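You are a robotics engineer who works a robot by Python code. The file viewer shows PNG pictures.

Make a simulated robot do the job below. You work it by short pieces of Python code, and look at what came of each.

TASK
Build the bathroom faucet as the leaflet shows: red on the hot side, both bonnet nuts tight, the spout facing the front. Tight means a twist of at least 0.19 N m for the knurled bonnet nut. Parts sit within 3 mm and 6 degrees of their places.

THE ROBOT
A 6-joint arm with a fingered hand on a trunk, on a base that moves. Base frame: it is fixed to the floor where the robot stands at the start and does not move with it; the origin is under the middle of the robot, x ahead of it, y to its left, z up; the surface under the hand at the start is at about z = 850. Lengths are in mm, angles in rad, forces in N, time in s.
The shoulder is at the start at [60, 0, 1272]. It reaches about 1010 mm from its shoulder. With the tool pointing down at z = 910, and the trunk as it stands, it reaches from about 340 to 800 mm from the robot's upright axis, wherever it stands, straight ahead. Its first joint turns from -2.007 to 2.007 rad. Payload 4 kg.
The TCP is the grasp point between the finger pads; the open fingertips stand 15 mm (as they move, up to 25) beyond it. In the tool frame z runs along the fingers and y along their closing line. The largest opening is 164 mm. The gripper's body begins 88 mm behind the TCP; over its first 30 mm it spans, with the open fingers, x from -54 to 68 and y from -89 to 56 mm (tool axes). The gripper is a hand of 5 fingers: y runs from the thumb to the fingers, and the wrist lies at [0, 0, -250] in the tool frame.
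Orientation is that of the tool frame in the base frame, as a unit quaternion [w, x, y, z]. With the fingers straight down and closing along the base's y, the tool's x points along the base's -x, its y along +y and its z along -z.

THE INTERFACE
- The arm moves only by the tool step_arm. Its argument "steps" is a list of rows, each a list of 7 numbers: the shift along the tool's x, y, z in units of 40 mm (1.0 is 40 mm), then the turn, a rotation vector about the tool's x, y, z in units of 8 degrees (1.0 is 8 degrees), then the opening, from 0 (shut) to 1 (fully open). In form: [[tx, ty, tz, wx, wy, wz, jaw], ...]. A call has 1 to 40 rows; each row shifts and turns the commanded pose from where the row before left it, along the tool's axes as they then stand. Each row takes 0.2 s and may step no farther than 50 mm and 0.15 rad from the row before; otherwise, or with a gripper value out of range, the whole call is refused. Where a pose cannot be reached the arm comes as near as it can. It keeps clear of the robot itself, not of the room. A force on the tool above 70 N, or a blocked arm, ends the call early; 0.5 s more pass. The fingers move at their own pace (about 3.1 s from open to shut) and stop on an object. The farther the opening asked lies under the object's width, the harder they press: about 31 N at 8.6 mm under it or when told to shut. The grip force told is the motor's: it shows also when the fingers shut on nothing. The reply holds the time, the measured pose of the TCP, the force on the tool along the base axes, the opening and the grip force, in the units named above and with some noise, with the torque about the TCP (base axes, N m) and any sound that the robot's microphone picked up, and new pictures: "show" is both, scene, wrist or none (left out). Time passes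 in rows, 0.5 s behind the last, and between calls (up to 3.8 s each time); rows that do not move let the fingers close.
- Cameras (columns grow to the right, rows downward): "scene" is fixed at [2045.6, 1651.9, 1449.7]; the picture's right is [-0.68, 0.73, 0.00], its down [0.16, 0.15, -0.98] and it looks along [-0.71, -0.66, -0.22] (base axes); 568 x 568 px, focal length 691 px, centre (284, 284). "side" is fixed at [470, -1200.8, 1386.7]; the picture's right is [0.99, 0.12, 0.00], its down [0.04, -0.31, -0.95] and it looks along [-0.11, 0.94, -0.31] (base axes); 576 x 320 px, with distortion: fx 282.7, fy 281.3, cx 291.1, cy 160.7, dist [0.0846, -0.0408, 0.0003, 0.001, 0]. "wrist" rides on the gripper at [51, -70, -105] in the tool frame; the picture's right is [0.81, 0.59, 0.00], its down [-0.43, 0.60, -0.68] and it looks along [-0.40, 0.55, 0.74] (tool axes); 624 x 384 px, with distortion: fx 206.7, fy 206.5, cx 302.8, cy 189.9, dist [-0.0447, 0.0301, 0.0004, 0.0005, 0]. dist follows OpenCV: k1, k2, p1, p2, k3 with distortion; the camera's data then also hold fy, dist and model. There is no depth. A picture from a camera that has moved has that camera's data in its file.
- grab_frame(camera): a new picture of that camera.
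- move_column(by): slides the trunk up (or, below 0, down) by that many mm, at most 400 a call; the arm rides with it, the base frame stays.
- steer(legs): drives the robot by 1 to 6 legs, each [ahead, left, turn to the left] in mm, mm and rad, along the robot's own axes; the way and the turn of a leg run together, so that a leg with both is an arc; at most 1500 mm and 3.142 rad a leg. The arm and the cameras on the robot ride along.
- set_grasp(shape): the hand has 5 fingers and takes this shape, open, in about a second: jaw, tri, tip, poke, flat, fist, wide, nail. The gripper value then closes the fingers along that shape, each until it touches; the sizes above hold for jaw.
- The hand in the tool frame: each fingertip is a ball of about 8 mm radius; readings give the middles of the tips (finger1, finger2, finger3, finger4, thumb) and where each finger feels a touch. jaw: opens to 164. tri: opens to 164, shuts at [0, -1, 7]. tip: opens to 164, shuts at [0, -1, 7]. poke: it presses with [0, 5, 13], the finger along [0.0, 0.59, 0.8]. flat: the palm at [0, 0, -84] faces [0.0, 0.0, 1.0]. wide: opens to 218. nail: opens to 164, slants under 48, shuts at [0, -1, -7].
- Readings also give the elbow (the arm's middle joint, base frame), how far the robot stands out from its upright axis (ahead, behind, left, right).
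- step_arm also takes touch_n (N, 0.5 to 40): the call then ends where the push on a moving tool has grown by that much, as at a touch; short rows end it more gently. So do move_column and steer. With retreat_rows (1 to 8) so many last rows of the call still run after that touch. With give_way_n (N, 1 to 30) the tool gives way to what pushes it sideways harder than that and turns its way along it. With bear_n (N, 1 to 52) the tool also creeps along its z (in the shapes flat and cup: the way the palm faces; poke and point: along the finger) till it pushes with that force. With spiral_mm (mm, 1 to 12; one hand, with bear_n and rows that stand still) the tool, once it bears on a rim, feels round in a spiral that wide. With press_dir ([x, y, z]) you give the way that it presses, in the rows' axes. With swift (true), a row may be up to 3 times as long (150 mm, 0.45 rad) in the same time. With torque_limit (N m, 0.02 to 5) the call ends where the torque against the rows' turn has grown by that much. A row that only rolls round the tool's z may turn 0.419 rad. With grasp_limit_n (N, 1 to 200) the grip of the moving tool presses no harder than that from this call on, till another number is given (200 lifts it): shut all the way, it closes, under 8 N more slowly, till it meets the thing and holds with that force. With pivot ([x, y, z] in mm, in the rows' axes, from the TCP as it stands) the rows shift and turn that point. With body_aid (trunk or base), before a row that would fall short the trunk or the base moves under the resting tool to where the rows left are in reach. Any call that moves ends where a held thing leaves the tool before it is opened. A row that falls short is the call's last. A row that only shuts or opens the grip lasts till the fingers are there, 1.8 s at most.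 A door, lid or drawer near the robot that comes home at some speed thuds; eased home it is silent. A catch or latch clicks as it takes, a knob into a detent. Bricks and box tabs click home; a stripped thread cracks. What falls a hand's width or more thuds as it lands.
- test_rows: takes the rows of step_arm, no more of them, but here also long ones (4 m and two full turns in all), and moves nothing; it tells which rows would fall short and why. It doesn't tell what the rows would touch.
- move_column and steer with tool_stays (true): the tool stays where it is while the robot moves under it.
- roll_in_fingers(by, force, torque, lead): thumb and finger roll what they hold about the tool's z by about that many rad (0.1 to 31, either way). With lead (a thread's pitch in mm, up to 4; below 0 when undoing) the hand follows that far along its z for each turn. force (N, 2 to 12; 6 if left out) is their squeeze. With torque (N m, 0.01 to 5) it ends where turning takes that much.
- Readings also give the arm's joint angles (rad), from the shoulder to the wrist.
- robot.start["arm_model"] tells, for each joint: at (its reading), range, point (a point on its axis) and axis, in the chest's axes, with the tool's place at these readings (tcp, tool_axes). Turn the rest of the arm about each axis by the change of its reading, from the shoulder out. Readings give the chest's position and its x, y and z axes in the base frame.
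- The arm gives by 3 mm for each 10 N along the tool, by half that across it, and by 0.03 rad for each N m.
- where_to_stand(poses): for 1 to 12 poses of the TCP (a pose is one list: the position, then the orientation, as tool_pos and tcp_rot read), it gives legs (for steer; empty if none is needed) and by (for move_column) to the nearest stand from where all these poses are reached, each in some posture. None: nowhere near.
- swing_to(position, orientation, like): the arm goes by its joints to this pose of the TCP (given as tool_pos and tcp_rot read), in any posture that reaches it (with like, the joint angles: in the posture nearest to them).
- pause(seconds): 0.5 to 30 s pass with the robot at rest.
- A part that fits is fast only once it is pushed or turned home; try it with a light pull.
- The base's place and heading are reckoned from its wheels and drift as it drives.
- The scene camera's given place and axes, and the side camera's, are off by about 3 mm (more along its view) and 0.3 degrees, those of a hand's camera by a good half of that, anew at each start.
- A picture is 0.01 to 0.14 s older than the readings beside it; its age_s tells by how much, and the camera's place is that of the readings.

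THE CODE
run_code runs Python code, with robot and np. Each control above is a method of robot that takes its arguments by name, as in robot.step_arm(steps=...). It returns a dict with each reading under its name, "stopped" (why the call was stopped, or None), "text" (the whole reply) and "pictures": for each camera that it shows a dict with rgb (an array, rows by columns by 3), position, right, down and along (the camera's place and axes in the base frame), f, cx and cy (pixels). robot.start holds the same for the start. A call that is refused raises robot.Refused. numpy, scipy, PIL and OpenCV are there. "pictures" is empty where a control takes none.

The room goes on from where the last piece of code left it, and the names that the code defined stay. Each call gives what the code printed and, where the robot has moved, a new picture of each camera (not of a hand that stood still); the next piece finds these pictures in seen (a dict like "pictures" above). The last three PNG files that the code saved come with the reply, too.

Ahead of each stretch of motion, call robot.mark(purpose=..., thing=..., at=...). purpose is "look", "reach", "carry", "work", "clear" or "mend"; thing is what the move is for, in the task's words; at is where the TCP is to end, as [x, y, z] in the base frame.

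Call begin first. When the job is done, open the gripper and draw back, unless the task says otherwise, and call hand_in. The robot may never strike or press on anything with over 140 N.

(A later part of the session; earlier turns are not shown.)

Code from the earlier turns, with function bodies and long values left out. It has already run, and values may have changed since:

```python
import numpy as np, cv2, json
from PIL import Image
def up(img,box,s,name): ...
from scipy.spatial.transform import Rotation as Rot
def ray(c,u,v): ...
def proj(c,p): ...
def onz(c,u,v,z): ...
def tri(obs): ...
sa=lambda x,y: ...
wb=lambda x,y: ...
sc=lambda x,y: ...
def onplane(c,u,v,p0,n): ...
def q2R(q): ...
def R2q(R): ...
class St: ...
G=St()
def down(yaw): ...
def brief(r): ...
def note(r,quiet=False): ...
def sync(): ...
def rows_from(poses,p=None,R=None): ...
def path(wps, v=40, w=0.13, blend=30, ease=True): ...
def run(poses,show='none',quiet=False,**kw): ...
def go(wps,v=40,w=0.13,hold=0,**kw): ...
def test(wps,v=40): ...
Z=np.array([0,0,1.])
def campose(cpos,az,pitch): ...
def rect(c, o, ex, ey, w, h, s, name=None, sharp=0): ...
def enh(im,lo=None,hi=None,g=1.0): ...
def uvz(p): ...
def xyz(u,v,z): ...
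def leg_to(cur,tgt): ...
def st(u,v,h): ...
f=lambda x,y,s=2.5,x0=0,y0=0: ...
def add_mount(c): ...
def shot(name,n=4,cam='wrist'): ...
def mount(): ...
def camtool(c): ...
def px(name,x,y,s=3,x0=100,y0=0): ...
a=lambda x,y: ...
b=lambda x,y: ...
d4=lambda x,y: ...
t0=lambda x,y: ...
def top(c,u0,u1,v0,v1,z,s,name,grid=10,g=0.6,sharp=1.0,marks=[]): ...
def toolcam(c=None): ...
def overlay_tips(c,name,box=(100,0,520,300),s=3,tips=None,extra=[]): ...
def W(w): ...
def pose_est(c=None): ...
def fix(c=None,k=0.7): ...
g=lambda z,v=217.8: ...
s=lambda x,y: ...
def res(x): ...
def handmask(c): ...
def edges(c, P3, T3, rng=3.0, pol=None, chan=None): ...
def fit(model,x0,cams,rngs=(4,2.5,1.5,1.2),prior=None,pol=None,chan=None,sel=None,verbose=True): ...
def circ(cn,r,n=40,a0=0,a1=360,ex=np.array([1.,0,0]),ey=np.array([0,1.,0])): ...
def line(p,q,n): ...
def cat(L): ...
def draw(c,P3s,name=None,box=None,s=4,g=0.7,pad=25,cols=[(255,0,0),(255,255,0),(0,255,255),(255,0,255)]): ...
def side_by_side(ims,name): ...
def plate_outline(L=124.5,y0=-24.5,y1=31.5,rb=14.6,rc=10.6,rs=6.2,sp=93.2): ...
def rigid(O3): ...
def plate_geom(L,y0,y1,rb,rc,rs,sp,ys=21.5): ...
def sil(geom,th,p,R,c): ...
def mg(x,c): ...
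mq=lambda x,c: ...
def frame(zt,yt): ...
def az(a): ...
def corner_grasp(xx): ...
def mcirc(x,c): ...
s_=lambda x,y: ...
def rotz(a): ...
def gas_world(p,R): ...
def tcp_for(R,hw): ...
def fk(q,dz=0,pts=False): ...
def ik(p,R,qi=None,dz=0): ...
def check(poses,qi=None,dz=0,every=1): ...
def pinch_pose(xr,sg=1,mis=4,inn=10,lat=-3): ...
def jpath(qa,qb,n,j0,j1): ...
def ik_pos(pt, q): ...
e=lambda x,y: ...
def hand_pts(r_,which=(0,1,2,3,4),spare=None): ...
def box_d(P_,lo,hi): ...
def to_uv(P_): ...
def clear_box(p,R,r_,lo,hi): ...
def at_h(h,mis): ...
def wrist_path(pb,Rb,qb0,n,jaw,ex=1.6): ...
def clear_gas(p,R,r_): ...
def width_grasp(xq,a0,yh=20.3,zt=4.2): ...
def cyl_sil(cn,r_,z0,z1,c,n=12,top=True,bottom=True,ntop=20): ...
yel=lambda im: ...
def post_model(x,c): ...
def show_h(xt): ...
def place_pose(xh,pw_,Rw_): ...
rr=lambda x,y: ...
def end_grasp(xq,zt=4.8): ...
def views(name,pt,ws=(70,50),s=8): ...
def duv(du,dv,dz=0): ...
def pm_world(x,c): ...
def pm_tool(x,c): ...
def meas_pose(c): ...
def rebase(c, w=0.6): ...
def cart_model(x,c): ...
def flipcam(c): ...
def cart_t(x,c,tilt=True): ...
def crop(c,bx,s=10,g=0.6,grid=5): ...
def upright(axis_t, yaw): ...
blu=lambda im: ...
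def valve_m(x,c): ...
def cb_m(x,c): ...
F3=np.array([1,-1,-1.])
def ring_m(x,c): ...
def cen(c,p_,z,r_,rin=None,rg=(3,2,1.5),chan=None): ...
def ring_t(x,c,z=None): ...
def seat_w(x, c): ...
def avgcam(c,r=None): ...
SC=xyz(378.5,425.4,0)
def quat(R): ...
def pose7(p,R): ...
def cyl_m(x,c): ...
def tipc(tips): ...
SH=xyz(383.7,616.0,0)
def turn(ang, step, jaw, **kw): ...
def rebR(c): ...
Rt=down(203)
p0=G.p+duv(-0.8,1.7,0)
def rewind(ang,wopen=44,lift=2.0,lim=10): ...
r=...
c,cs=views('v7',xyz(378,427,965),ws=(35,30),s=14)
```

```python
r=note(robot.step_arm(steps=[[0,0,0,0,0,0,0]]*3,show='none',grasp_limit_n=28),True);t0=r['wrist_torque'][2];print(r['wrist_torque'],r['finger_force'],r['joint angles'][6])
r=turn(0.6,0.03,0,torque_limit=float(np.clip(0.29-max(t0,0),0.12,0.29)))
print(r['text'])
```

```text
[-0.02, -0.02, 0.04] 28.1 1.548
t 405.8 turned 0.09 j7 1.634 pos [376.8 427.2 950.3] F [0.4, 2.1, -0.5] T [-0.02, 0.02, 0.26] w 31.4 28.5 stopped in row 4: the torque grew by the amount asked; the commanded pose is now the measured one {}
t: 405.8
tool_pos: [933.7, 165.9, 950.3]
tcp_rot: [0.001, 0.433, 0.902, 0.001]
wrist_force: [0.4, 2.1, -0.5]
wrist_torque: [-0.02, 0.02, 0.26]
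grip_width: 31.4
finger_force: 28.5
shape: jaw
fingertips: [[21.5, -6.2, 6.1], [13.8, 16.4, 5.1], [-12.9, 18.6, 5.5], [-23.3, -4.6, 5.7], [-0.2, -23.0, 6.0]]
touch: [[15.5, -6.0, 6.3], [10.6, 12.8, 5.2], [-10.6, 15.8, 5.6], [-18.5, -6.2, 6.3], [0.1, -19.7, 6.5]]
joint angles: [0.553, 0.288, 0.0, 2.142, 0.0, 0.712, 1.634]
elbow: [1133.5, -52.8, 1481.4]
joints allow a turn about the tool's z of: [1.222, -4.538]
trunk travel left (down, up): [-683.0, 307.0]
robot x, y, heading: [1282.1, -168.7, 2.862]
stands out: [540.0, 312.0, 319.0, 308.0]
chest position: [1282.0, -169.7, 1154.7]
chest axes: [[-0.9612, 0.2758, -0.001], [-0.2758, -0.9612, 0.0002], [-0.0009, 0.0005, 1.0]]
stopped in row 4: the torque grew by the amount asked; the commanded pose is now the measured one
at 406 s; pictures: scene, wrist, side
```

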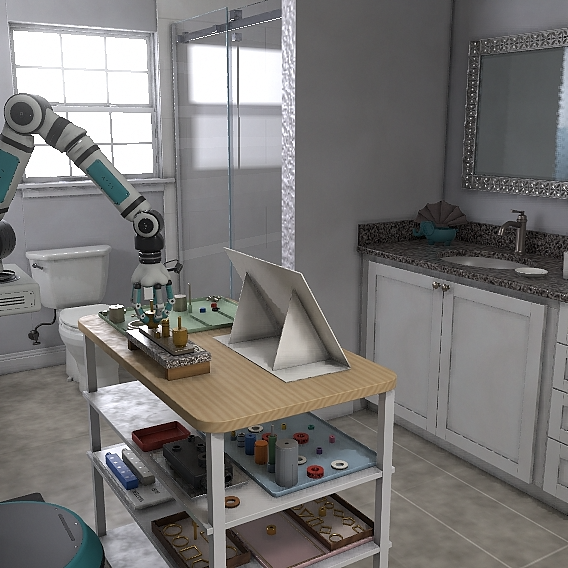

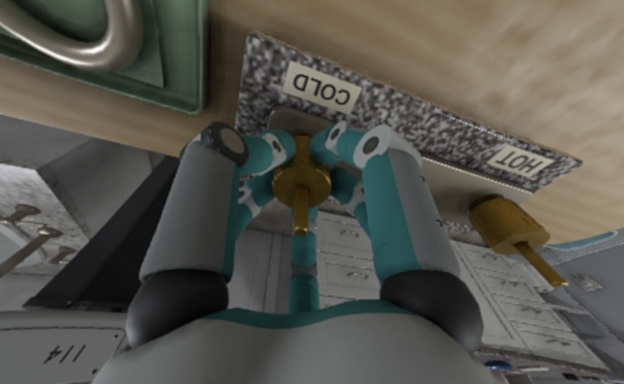

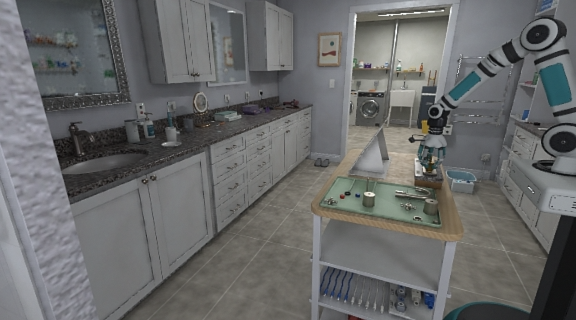

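```python
r=note(robot.step_arm(steps=[[0,0,0,0,0,float(0.015/np.radians(8)),0]],show='none'),True);print(r['wrist_torque'],[k_ for k_ in r if k_ not in robot.start])
def top_m(x,c):
    cn=xyz(x[0],x[1],x[2]);return cat([circ(cn,x[3],40),circ(cn,x[4],12)])
for p_,nms in(((142.2,83.1),['d0','d1','d2','v1']),((366.8,104.5),['c0','c2','u0','u1','u2'])):
    ks=[avgcam(G.pics[n]) for n in nms]
    x=fit(top_m,[p_[0],p_[1],904,23,4.5],ks,rngs=(5,3,2,1.5));print(x.round(1))
    side_by_side([draw(k_,[top_m(x,k_)[0],cyl_sil(xyz(x[0],x[1],0),x[3],854,x[2],k_,top=False)[0]],None,s=2,pad=10) for k_ in ks],'a.png' if p_[0]<200 else 'b.png')
```

```text
[0.0, -0.01, 0.37] ['touch', "joints allow a turn about the tool's z of"]
fit n [49, 51, 44, 48] rms px 0.47
[141.3  82.6 900.3  22.3   4.6]
fit n [42, 39, 52, 47, 39] rms px 0.49
[366.4 102.2 903.   21.9   4.1]
at 407 s; pictures: scene, wrist, side, a.png, b.png
```

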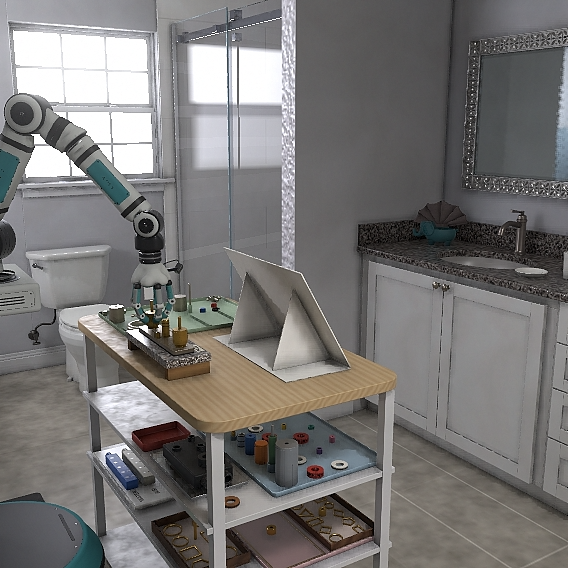

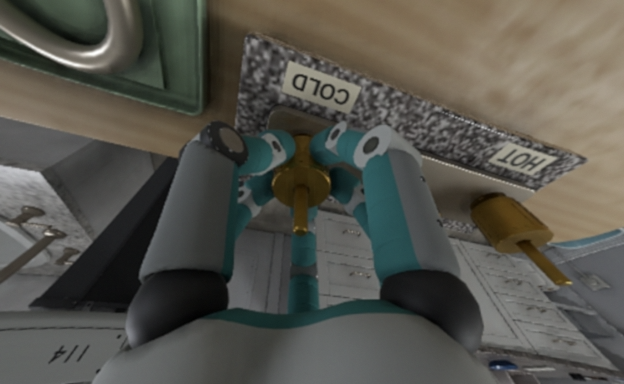

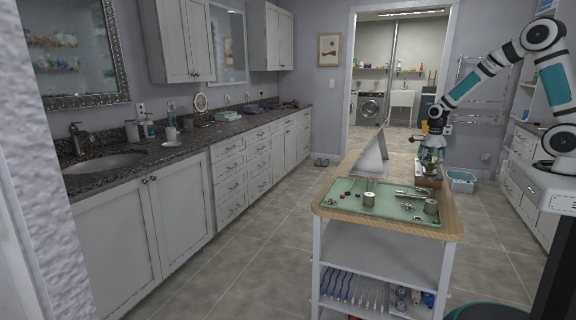

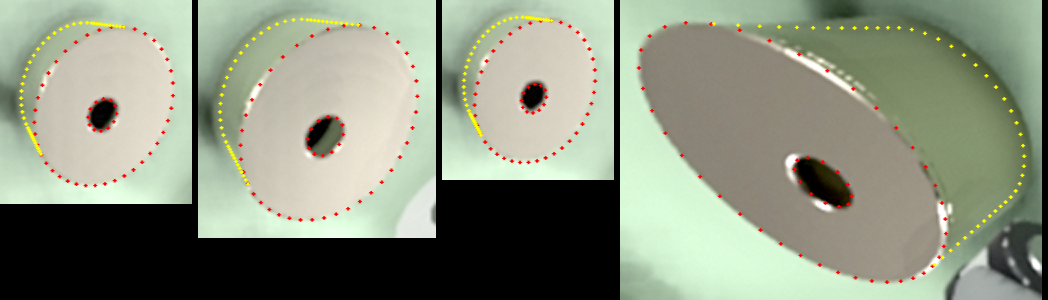

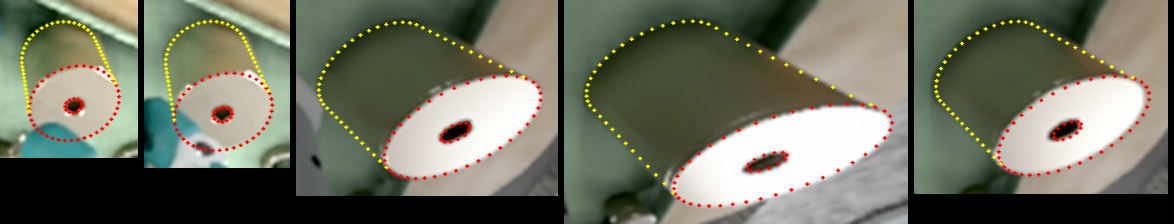

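```python
def resync(c=None):
    r=G.last;G.p=np.array(r['tool_pos'],float);G.R=q2R(r['tcp_rot'])
    if c is not None: rebR(c);G.p=camtool(avgcam(c))[0].copy()
def see_ring(name,Pw,ro,ri,rg=(3,2,1.5),model=None,wr=1.0,wz=2.0,show='a.png',s=7):
    c=shot(name,3);k=avgcam(c);p_,R_=camtool(k);f_=flipcam(c)
    t=R_.inv().apply(Pw-p_)*F3
    x=fit(model or ring_t,[t[0],t[1],t[2],ro,ri],[f_],rngs=rg,prior=lambda x:np.array([(x[2]-t[2])*wz,(x[3]-ro)*wr]))
    Pn=p_+R_.apply(x[:3]*F3)
    print('flip',x.round(2),'init',t.round(1),'world',uvz(Pn),'tool',uvz(p_),'cmd',uvz(G.p))
    if show: draw(f_,[(model or ring_t)(x,f_)[0]],show,s=s,pad=25)
    return c,x,Pn
c=shot('v8',2);resync(c);p0=G.p.copy()
robot.mark(purpose='clear',thing='knurled bonnet nut',at=[float(x) for x in p0+Z*70])
r=run([(p0,G.R,W(48))],grasp_limit_n=200,quiet=True)
B2=xyz(366.4,102.4,0);B1=xyz(141.3,82.6,0);Rb=down(-40)
robot.mark(purpose='reach',thing='bell cover',at=[float(x) for x in B2+Z*895])
wps=[(p0+Z*66,G.R,W(56),22),(p0+duv(-2,-45,74),G.R,W(62),32),(B2+duv(2,45,965),Rb,W(62),42),(B2+duv(0,7,942),Rb,W(62),20),(B2+Z*931,Rb,W(62),9),(B2+Z*921,Rb,W(62),6)]
ps=path(wps,w=0.145);t=robot.test_rows(steps=rows_from(ps));print(len(ps),t['text'][:160])
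r=run(ps)
c,x,Pn=see_ring('b0',B2+Z*902,22.5,4.4)
cs=shot('b0s',4,'scene');q=proj(cs,xyz(378,520,955));up(enh(cs['rgbf'],g=0.7),(int(q[0]-45),int(q[1]-35),int(q[0]+45),int(q[1]+35)),12,'b.png')
```

```text
17 every row is in reach
fingertips at the last pose, as now bent (base frame): [[811.0, -132.0, 915.0], [844.0, -113.0, 915.0], [872.0, -137.0, 913.0], [858.0, -1
{'t': 412.5, 'stopped': None, 'tool_pos': [840.2, -144.4, 921.2], 'wrist_force': [-0.1, 0.4, -0.5], 'wrist_torque': [-0.01, 0.01, 0.04], 'grip_width': 59.5, 'finger_force': 0.0}
   yaw/tilt [-40.6   0.3   0. ] joints [-0.255, 0.255, 0.0, 2.3, -0.003, 0.581, 2.262]
    joints allow a turn about the tool's z of : [0.698, -5.236]
fit n [44] rms px 0.36
flip [ -2.76  -2.35 -18.8   21.86   4.42] init [ -2.2  -0.8 -18.8] world [367.5 103.6 902. ] tool [364.1 102.7 920.8] cmd [366.4 102.4 921. ]
at 413 s; pictures: scene, wrist, side, a.png, b.png
```

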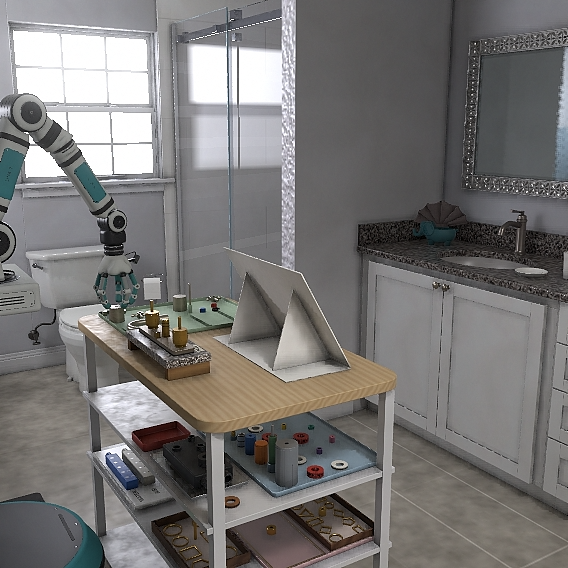

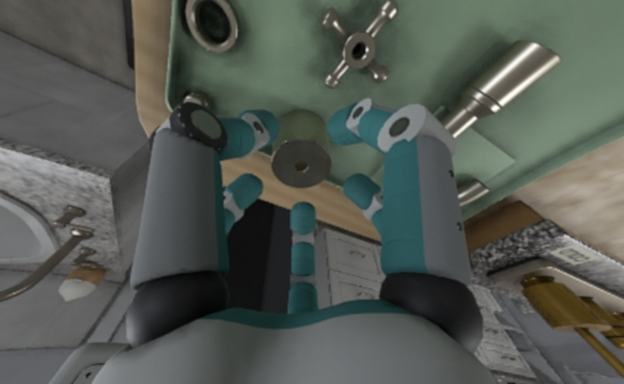

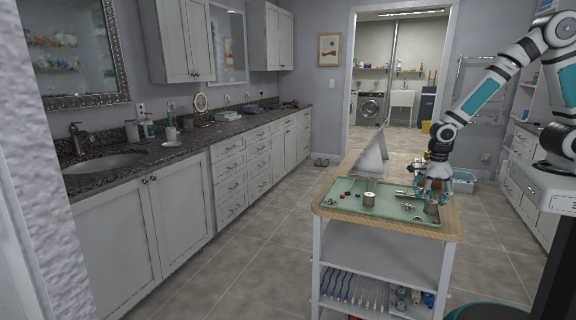

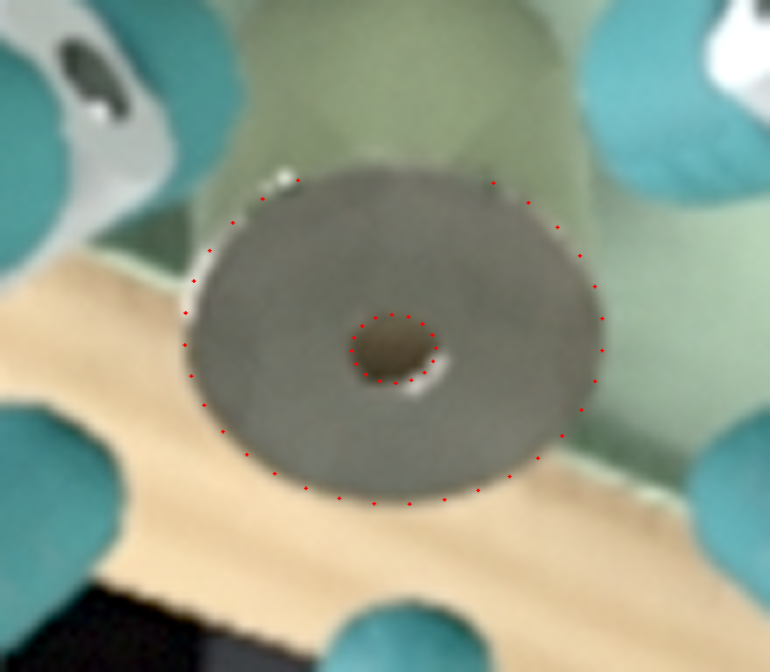

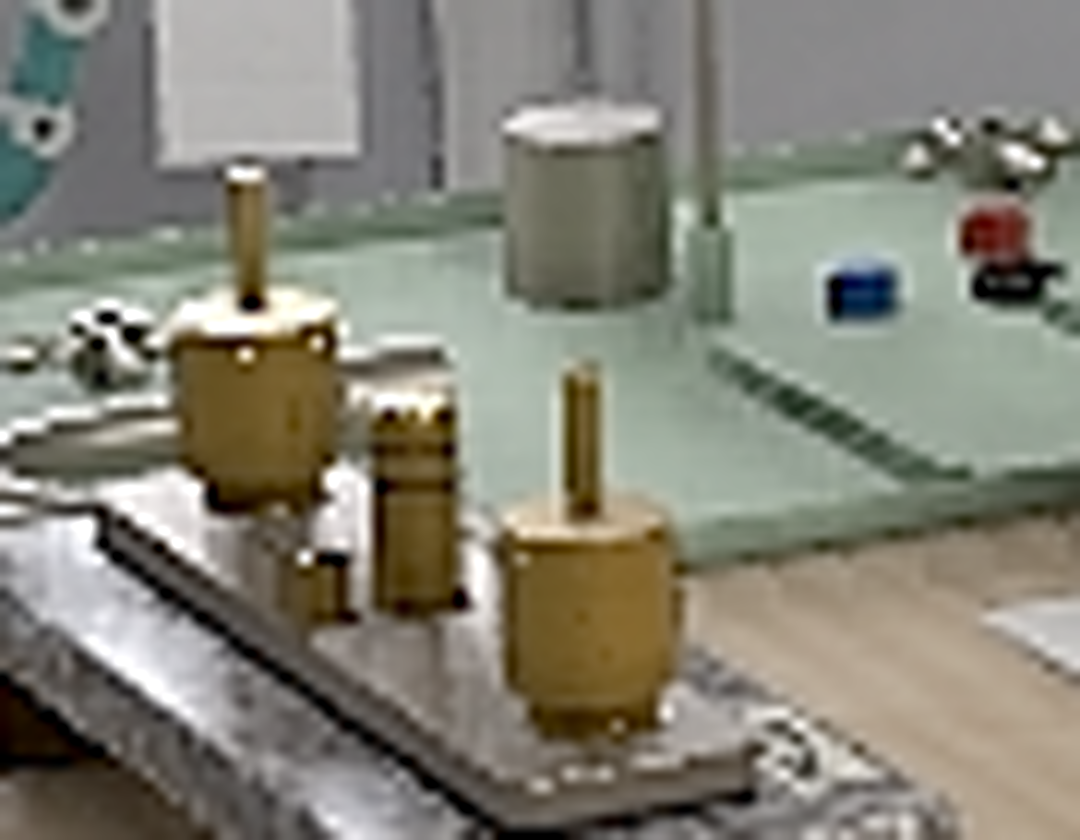

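```python
resync(c)
B2=xyz(366.9,103.1,0)
r=go([(B2+Z*912,Rb,W(62),4),(B2+Z*895,Rb,W(56),6)],quiet=True)
p0=G.p.copy()
r=run([(p0,G.R,0)]*3,grasp_limit_n=18,quiet=True);print(r['grip_width'],r['finger_force'],tipc(r['fingertips']),uvz(np.array(r['tool_pos'])))
robot.mark(purpose='carry',thing='bell cover',at=[float(x) for x in SC+Z*956])
r=go([(p0+Z*45,G.R,0,15)])
c=shot('b2',3);f_=flipcam(c)
xr=fit(ring_t,[0,0,7,22,4.4],[f_],rngs=(3,2,1.5),prior=lambda x:np.array([(x[3]-22)*3,(x[2]-7)*1]));print(xr.round(2),tipc(r['fingertips']))
draw(f_,[ring_t(xr,f_)[0],cyl_sil(np.array([xr[0],xr[1],0]),22.3,xr[2]-48,xr[2],f_,top=False)[0]],'a.png',s=6,pad=20)
```

```text
37.2 12.5 (array([-0.31,  0.96]), 27.61) [365.  105.2 894. ]
{'t': 417.0, 'stopped': None, 'tool_pos': [845.4, -143.9, 941.8], 'wrist_force': [0.3, 0.1, -0.5], 'wrist_torque': [0.0, 0.0, -0.01], 'grip_width': 36.7, 'finger_force': 17.8}
   yaw/tilt [-40.1   0.4   0.1] joints [-0.257, 0.199, 0.0, 2.304, -0.005, 0.634, 2.255]
    touch : [[20.4, -6.2, 6.1], [13.0, 19.3, 6.0], [-14.4, 19.2, 7.2], [-21.0, -5.8, 7.5], [-0.3, -20.6, 6.8]]
    joints allow a turn about the tool's z of : [0.698, -5.236]
fit n [35] rms px 0.37
[-0.24 -2.34  7.2  22.1   4.55] (array([0.19, 0.87]), 27.57)
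at 417 s; pictures: scene, wrist, side, a.png
```

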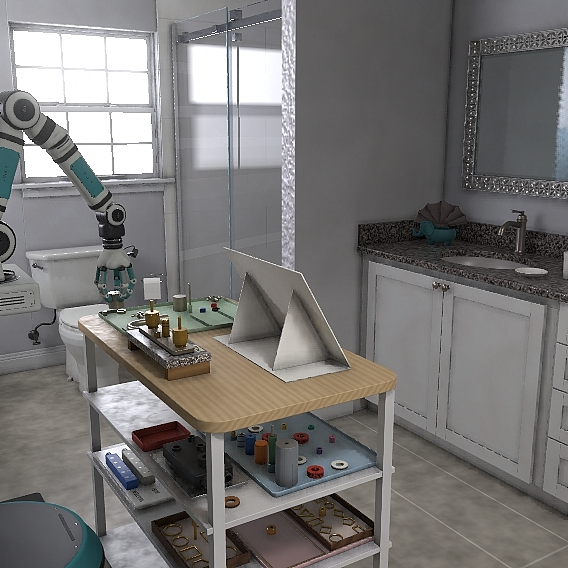

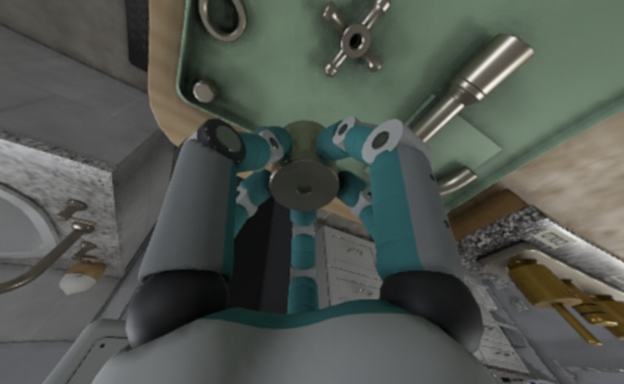

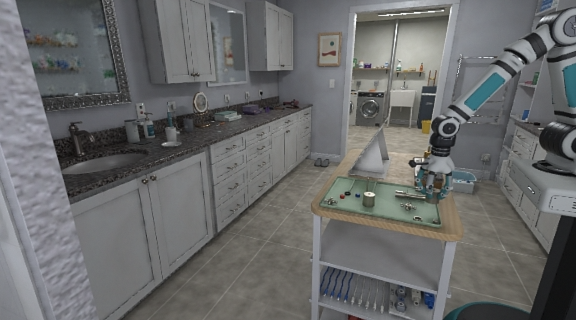

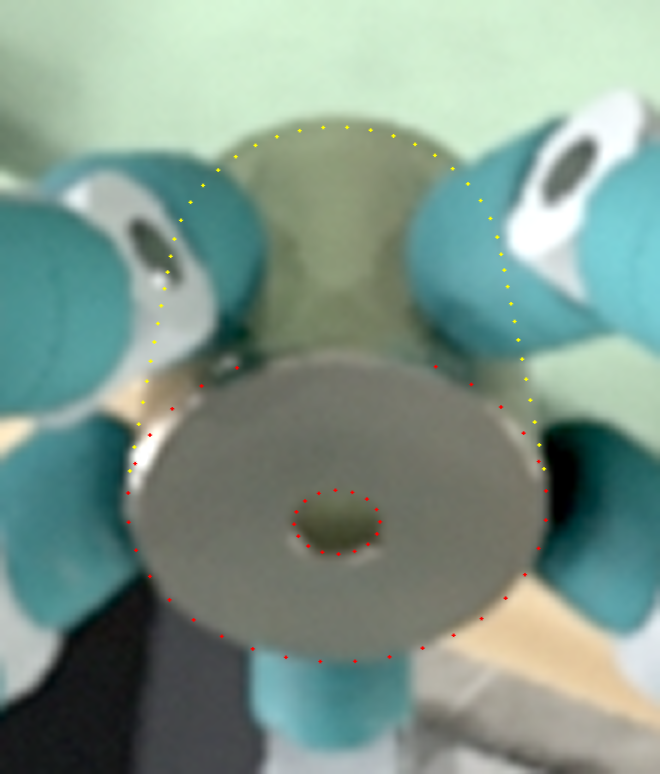

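```python
held=np.array([0.2,1.2,0]);SC=xyz(378.3,426.3,0)
Rt=down(-20);pt=SC-Rt.apply(held)
wps=[(G.p+duv(0,50,50),down(-37),0,30),(pt+duv(-2,-55,1052),Rt,0,45),(pt+duv(0,-8,1048),Rt,0,20),(pt+Z*1041,Rt,0,8),(pt+Z*1007,Rt,0,9)]
ps=path(wps);t=robot.test_rows(steps=rows_from(ps));print(len(ps),t['text'][:160])
r=run(ps)
c,cs=views('b3',xyz(378,427,975),ws=(35,30),s=14)
k=avgcam(c);print(uvz(camtool(k)[0]+G.R.apply(held)),uvz(G.p+G.R.apply(held)))
draw(k,[cyl_sil(SC,17.8,925,961,k)[0],cyl_sil(camtool(k)[0]*[1,1,0]+G.R.apply(held),22.3,camtool(k)[0][2]-41.5,camtool(k)[0][2]+8,k)[0]],'a.png',box=(262,92,342,170),s=11)
```

```text
16 every row is in reach
fingertips at the last pose, as now bent (base frame): [[908.0, 167.0, 1001.0], [927.0, 191.0, 1001.0], [957.0, 180.0, 1000.0], [956.0, 14
{'t': 421.1, 'stopped': None, 'tool_pos': [934.1, 163.7, 1007.2], 'wrist_force': [0.0, -0.5, -0.1], 'wrist_torque': [-0.02, 0.02, 0.01], 'grip_width': 36.6, 'finger_force': 18.9}
   yaw/tilt [-20.1  -0.2  -0.2] joints [0.55, 0.176, 0.0, 2.114, 0.003, 0.853, 1.091]
    touch : [[20.9, -5.8, 5.8], [12.9, 19.6, 6.2], [-13.7, 19.1, 7.5], [-21.1, -4.6, 6.8], [-0.2, -21.0, 7.2]]
    joints allow a turn about the tool's z of : [1.92, -4.014]
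[ 378.5  425.7 1007.2] [ 378.3  426.3 1007. ]
at 421 s; pictures: scene, wrist, side, b.png, a.png
```

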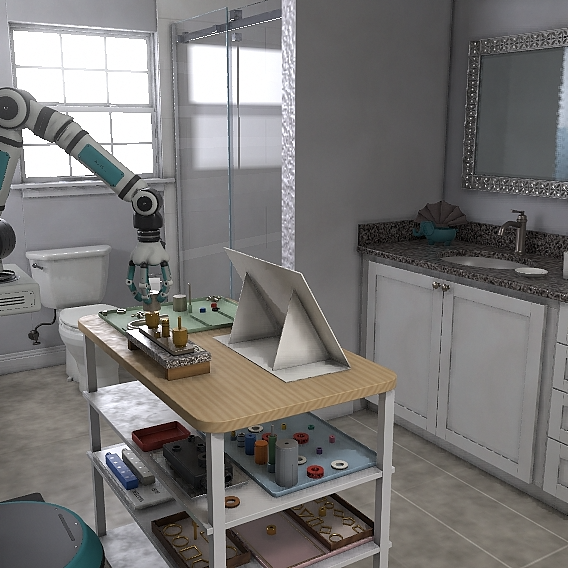

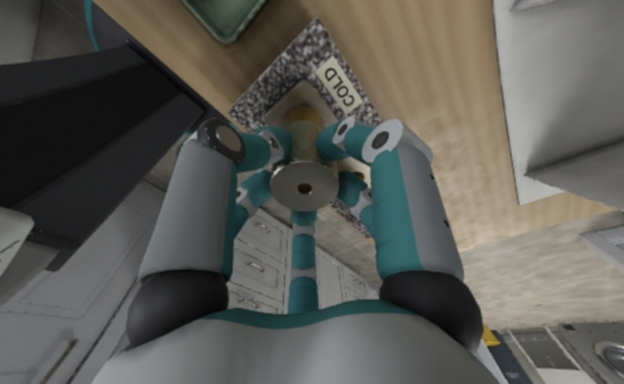

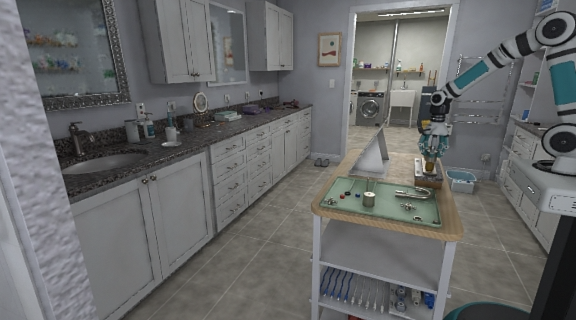

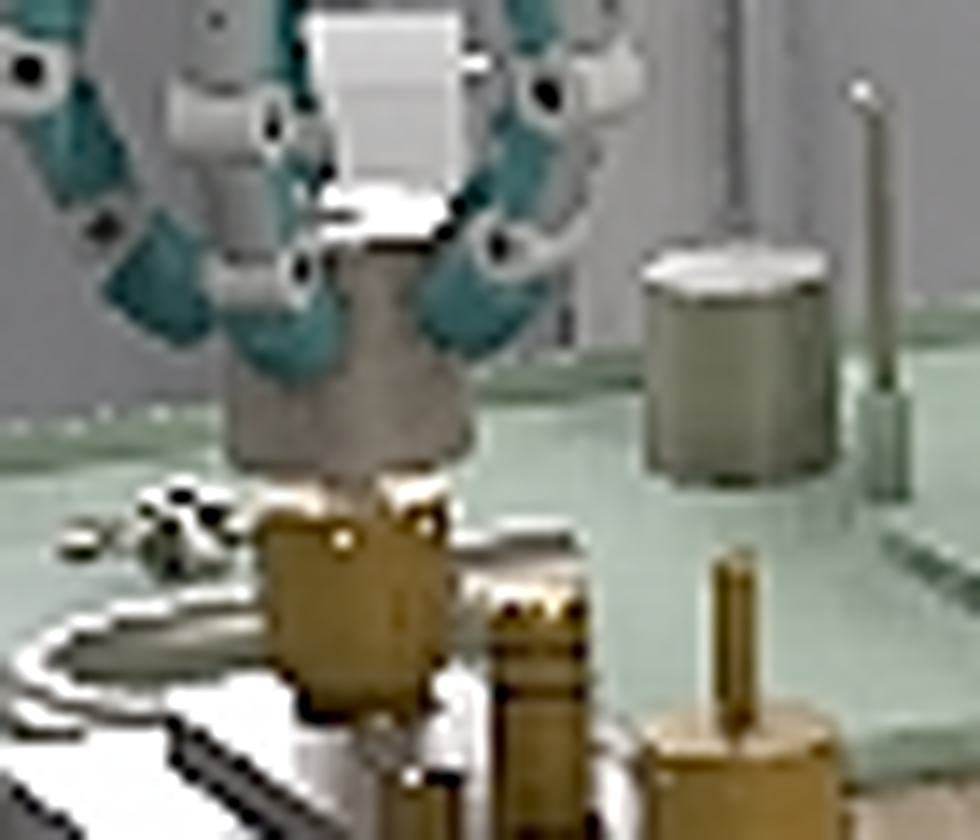

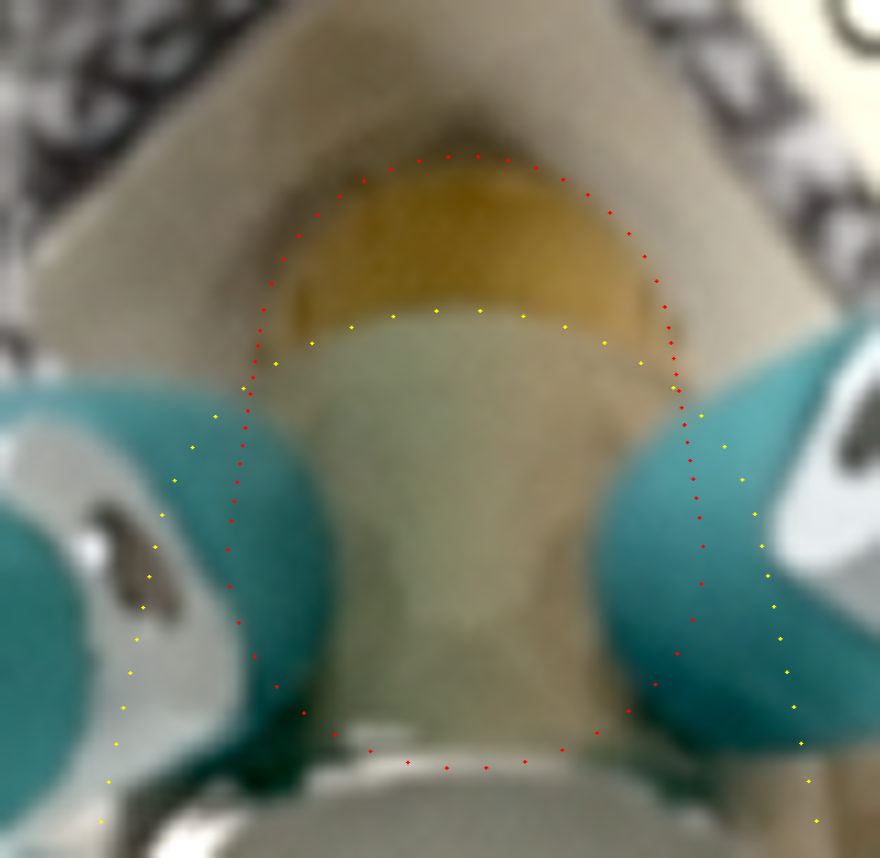

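```python
p0=G.p+duv(0.1,0.4,0)
r=go([(p0-Z*26,G.R,0,3.5),(p0-Z*44,G.R,0,5),(p0-Z*56,G.R,0,3)],touch_n=3)
G.R=Rt
c,cs=views('b4',xyz(378,427,965),ws=(35,30),s=14)
Image.fromarray(crop(c,(255,115,350,240),7)).save('a.png')
print(uvz(camtool(c)[0]),uvz(np.array(r['tool_pos'])),uvz(G.p))
```

```text
{'t': 425.0, 'stopped': "stopped in row 17: the force on the tool changed by as much as was asked; the commanded pose now lies on the row's line, as far along as the tool got", 'tool_pos': [935.4, 165.2, 955.9], 'wrist_force': [0.2, -0.2, 1.2], 'wrist_torque': [0.02, -0.04, -0.03], 'grip_width': 36.6, 'finger_force': 17.6}
   yaw/tilt [-20.1  -0.2  -0.2] joints [0.553, 0.274, 0.0, 2.14, 0.002, 0.728, 1.089]
    touch : [[21.6, -6.1, 6.0], [12.8, 18.5, 5.7], [-14.1, 19.2, 7.1], [-20.9, -4.7, 7.1], [0.0, -21.1, 6.7]]
    joints allow a turn about the tool's z of : [1.92, -4.014]
    stopped in row 17 : the force on the tool changed by as much as was asked; the commanded pose now lies on the row's line, as far along as the tool got
[379.  424.2 956.5] [378.7 427.  955.9] [378.7 427.  955.9]
at 425 s; pictures: scene, wrist, side, b.png, a.png
```

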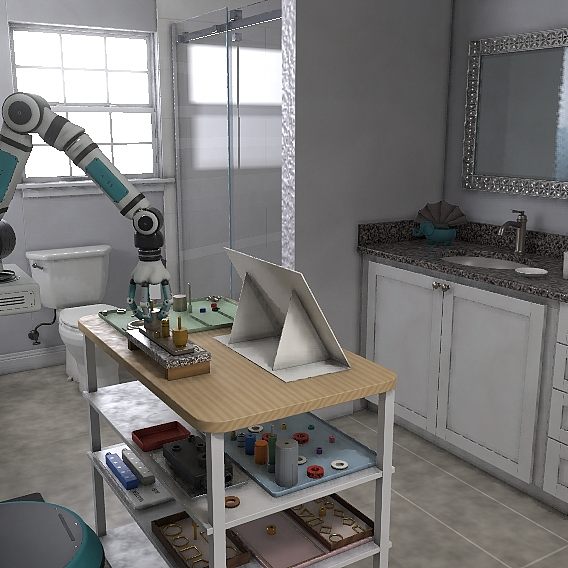

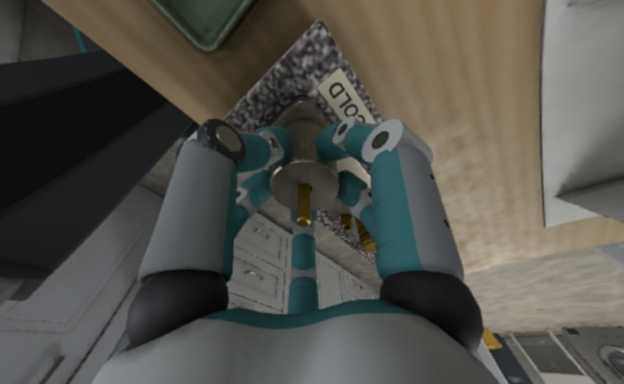

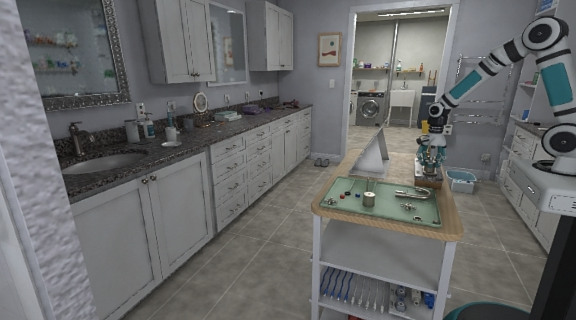

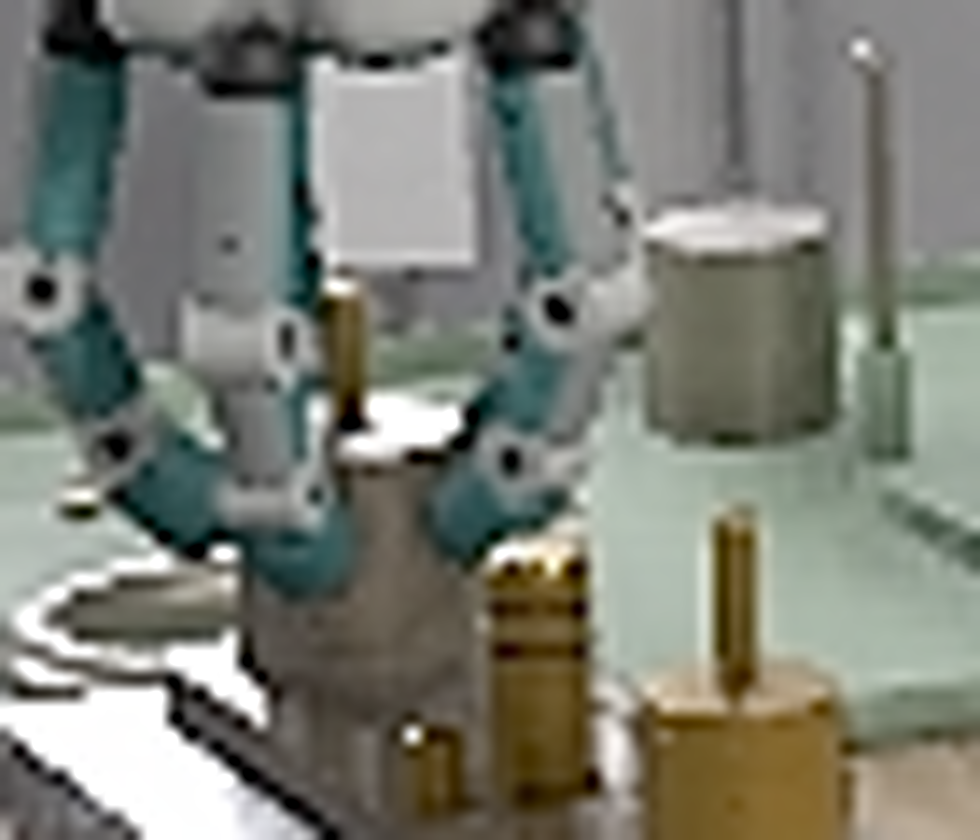

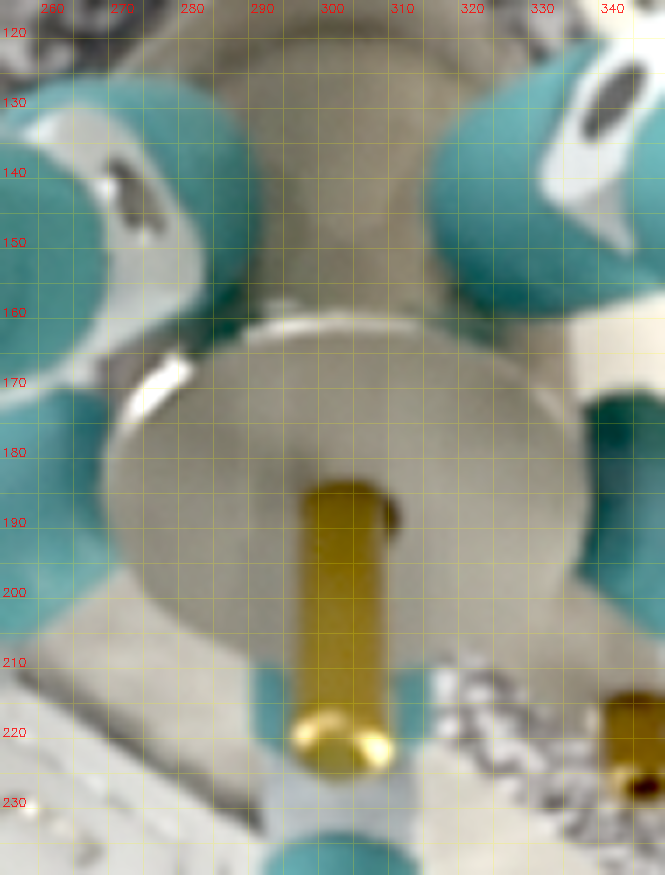

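```python
resync(c);p0=G.p.copy()
robot.mark(purpose='clear',thing='bell cover',at=[float(x) for x in p0+Z*60])
r=run([(p0,G.R,W(58))],grasp_limit_n=200,quiet=True)
Rb=down(3.7)
robot.mark(purpose='reach',thing='bell cover',at=[float(x) for x in B1+Z*895])
wps=[(p0+Z*60,down(-20),W(60),22),(p0+duv(-25,-40,66),down(-17),W(62),32),(B1+duv(30,30,1000),Rb,W(62),42),(B1+duv(4,4,985),Rb,W(62),22),(B1+Z*972,Rb,W(62),12),(B1+Z*935,Rb,W(62),14),(B1+Z*921,Rb,W(62),7)]
ps=path(wps,w=0.145);t=robot.test_rows(steps=rows_from(ps));print(len(ps),t['text'][:160])
r=run(ps)
c,x,Pn=see_ring('b5',B1+Z*902,22.1,4.4)
cs=shot('b5s',4,'scene');q=proj(cs,xyz(378,520,955));up(enh(cs['rgbf'],g=0.7),(int(q[0]-45),int(q[1]-35),int(q[0]+45),int(q[1]+35)),12,'b.png')
```

```text
21 every row is in reach
fingertips at the last pose, as now bent (base frame): [[585.0, -123.0, 914.0], [596.0, -80.0, 914.0], [640.0, -78.0, 913.0], [656.0, -118
{'t': 431.4, 'stopped': None, 'tool_pos': [619.6, -109.9, 921.4], 'wrist_force': [-0.6, -0.1, -0.7], 'wrist_torque': [-0.02, 0.03, 0.01], 'grip_width': 62.1, 'finger_force': 0.1}
   yaw/tilt [3.9 0.1 0.5] joints [-0.209, 0.726, 0.0, 1.515, -0.007, 0.895, 1.436]
    joints allow a turn about the tool's z of : [1.571, -4.363]
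fit n [46] rms px 0.37
flip [ -1.75  -3.57 -19.21  21.69   4.64] init [ -0.5  -1.  -19.2] world [141.6  85.4 902. ] tool [141.2  81.4 921.2] cmd [141.3  82.6 921. ]
at 431 s; pictures: scene, wrist, side, a.png, b.png
```

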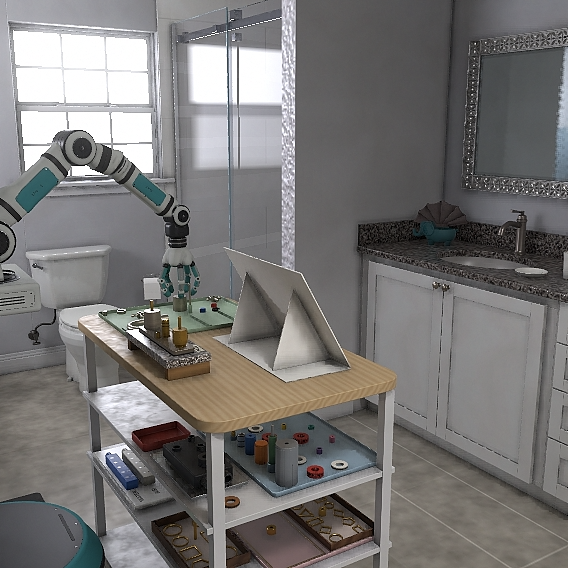

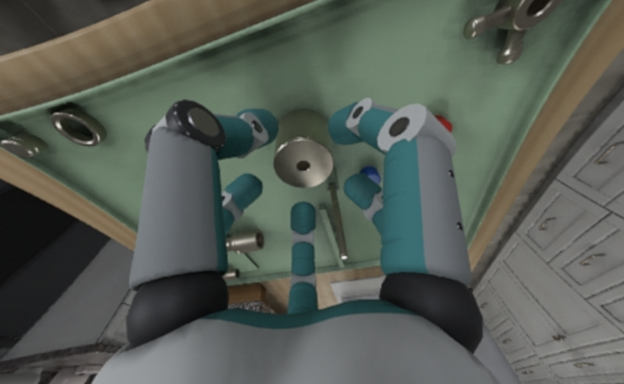

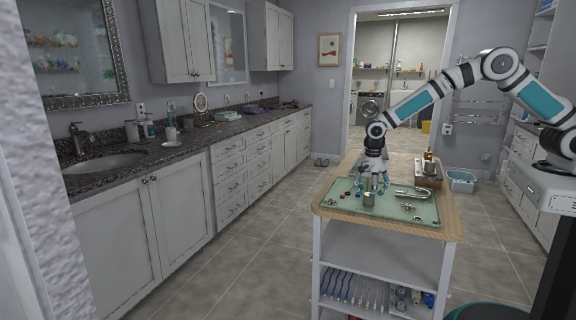

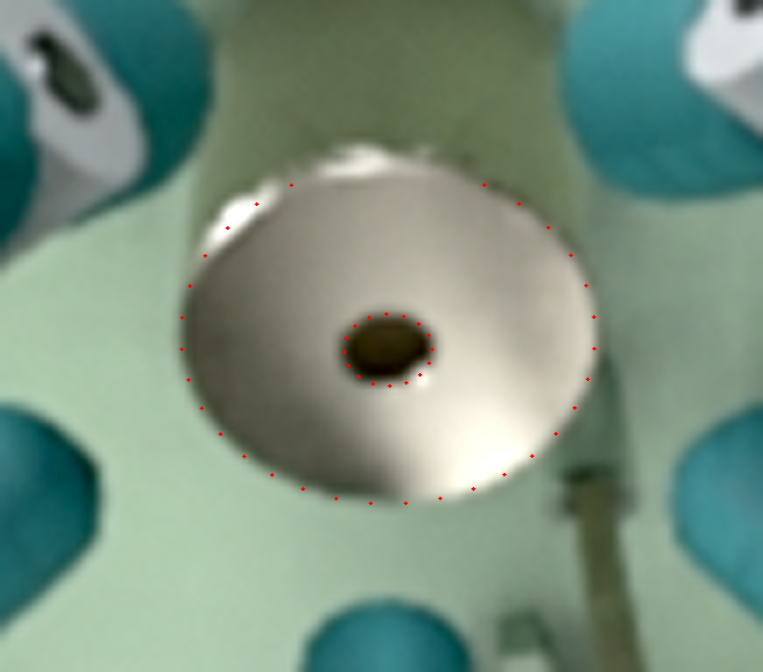

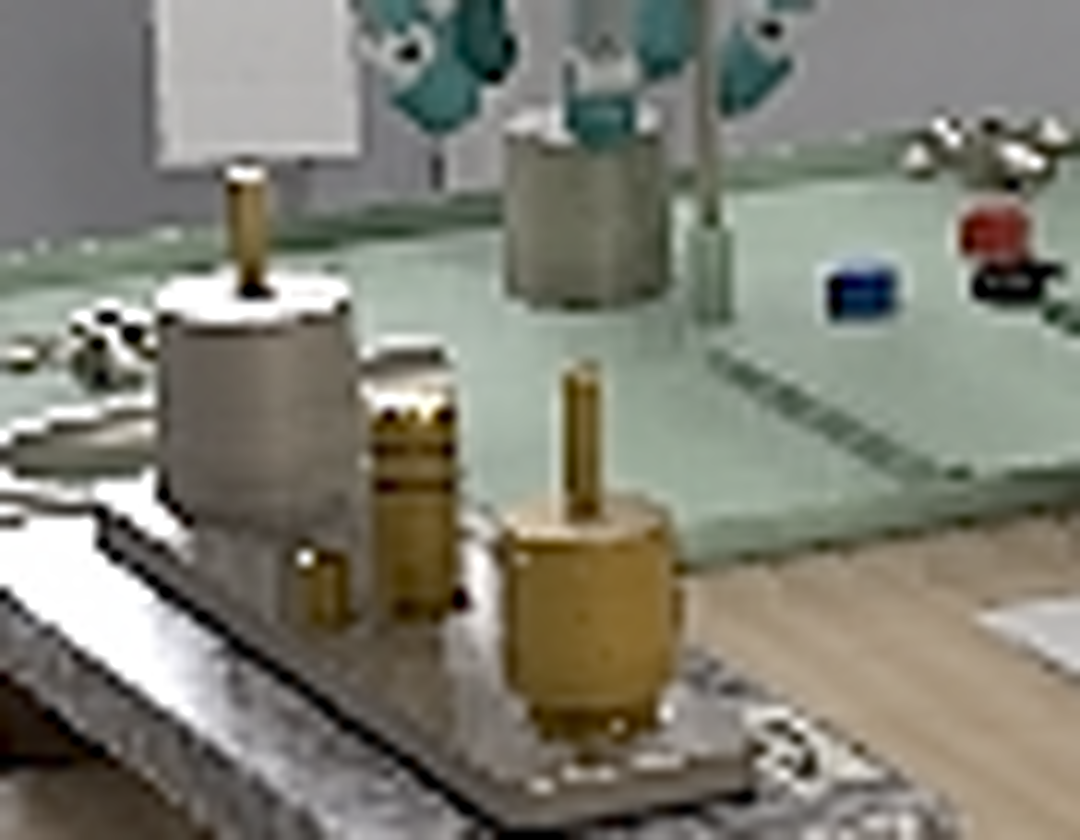

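```python
resync(c)
B1=xyz(141.5,84.0,0)
r=go([(B1+Z*912,Rb,W(62),4),(B1+Z*895,Rb,W(56),6)],quiet=True)
p0=G.p.copy()
r=run([(p0,G.R,0)]*3,grasp_limit_n=18,quiet=True);print(r['grip_width'],r['finger_force'],tipc(r['fingertips']),uvz(np.array(r['tool_pos'])))
robot.mark(purpose='carry',thing='bell cover',at=[float(x) for x in SH+Z*956])
r=go([(p0+Z*85,G.R,0,20)])
c=shot('b6',3);f_=flipcam(c)
xr=fit(ring_t,[0,0,8.5,22,4.4],[f_],rngs=(3,2,1.5),prior=lambda x:np.array([(x[3]-22)*1,(x[2]-8.7)*3]));print(xr.round(2),tipc(r['fingertips']))
draw(f_,[ring_t(xr,f_)[0],cyl_sil(np.array([xr[0],xr[1],0]),22.3,xr[2]-50,xr[2],f_,top=False)[0]],'a.png',s=6,pad=20)
```

```text
43.5 18.1 (array([0.29, 0.18]), 27.14) [141.2  85.1 893.5]
{'t': 436.5, 'stopped': None, 'tool_pos': [620.6, -106.9, 978.3], 'wrist_force': [0.3, 0.3, -0.5], 'wrist_torque': [0.01, 0.01, -0.01], 'grip_width': 43.4, 'finger_force': 18.6}
   yaw/tilt [ 3.9 -0.3 -0. ] joints [-0.201, 0.642, 0.0, 1.491, 0.0, 1.011, 1.424]
    touch : [[21.1, -7.0, 5.9], [14.8, 17.8, 5.9], [-13.7, 18.4, 7.0], [-21.3, -6.9, 5.8], [0.5, -22.8, 5.8]]
    joints allow a turn about the tool's z of : [1.571, -4.363]
fit n [38] rms px 0.35
[ 0.35 -0.85  8.7  22.01  4.57] (array([0.29, 0.18]), 27.14)
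at 436 s; pictures: scene, wrist, side, a.png
```

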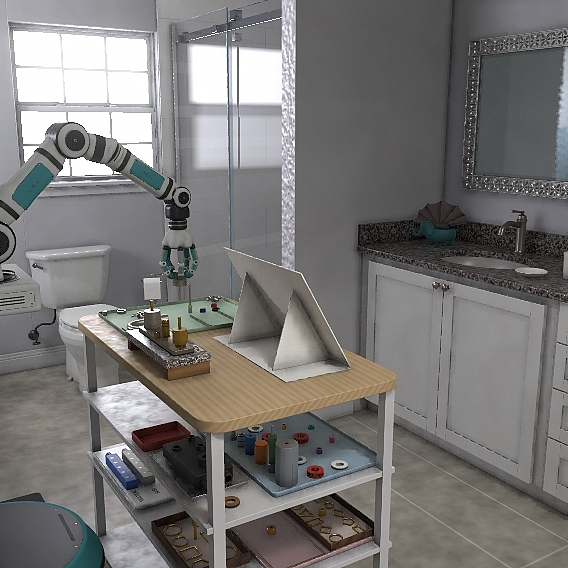

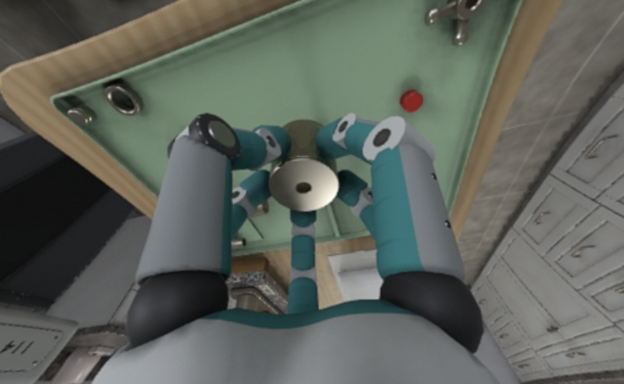

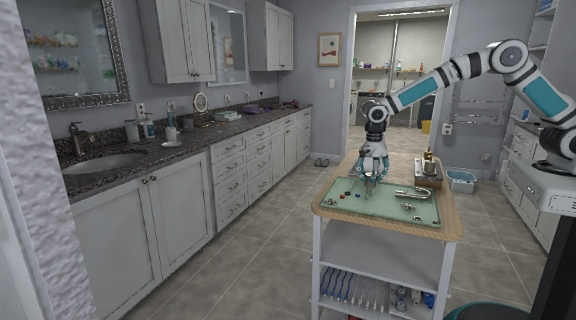

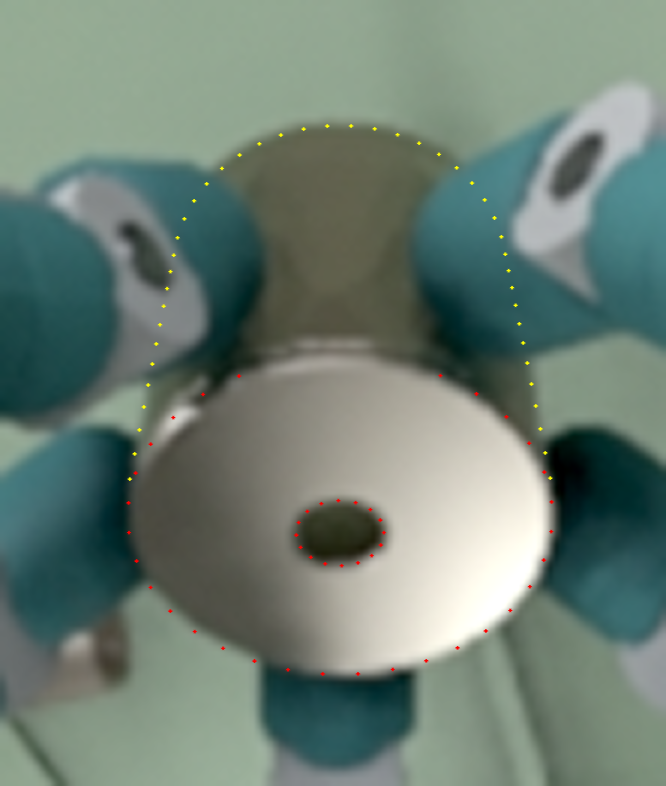

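```python
print(G.p,uvz(G.p),G.R,G.j)
```

```text
[ 620.8615 -108.5545  980.    ] [141.5  84.  980. ] Rotation.from_matrix(array([[-0.99791562, -0.06453231,  0.        ],
                            [-0.06453231,  0.99791562,  0.        ],
                            [-0.        ,  0.        , -1.        ]])) 0.0
at 436 s; pictures: none, as the robot has not moved
```

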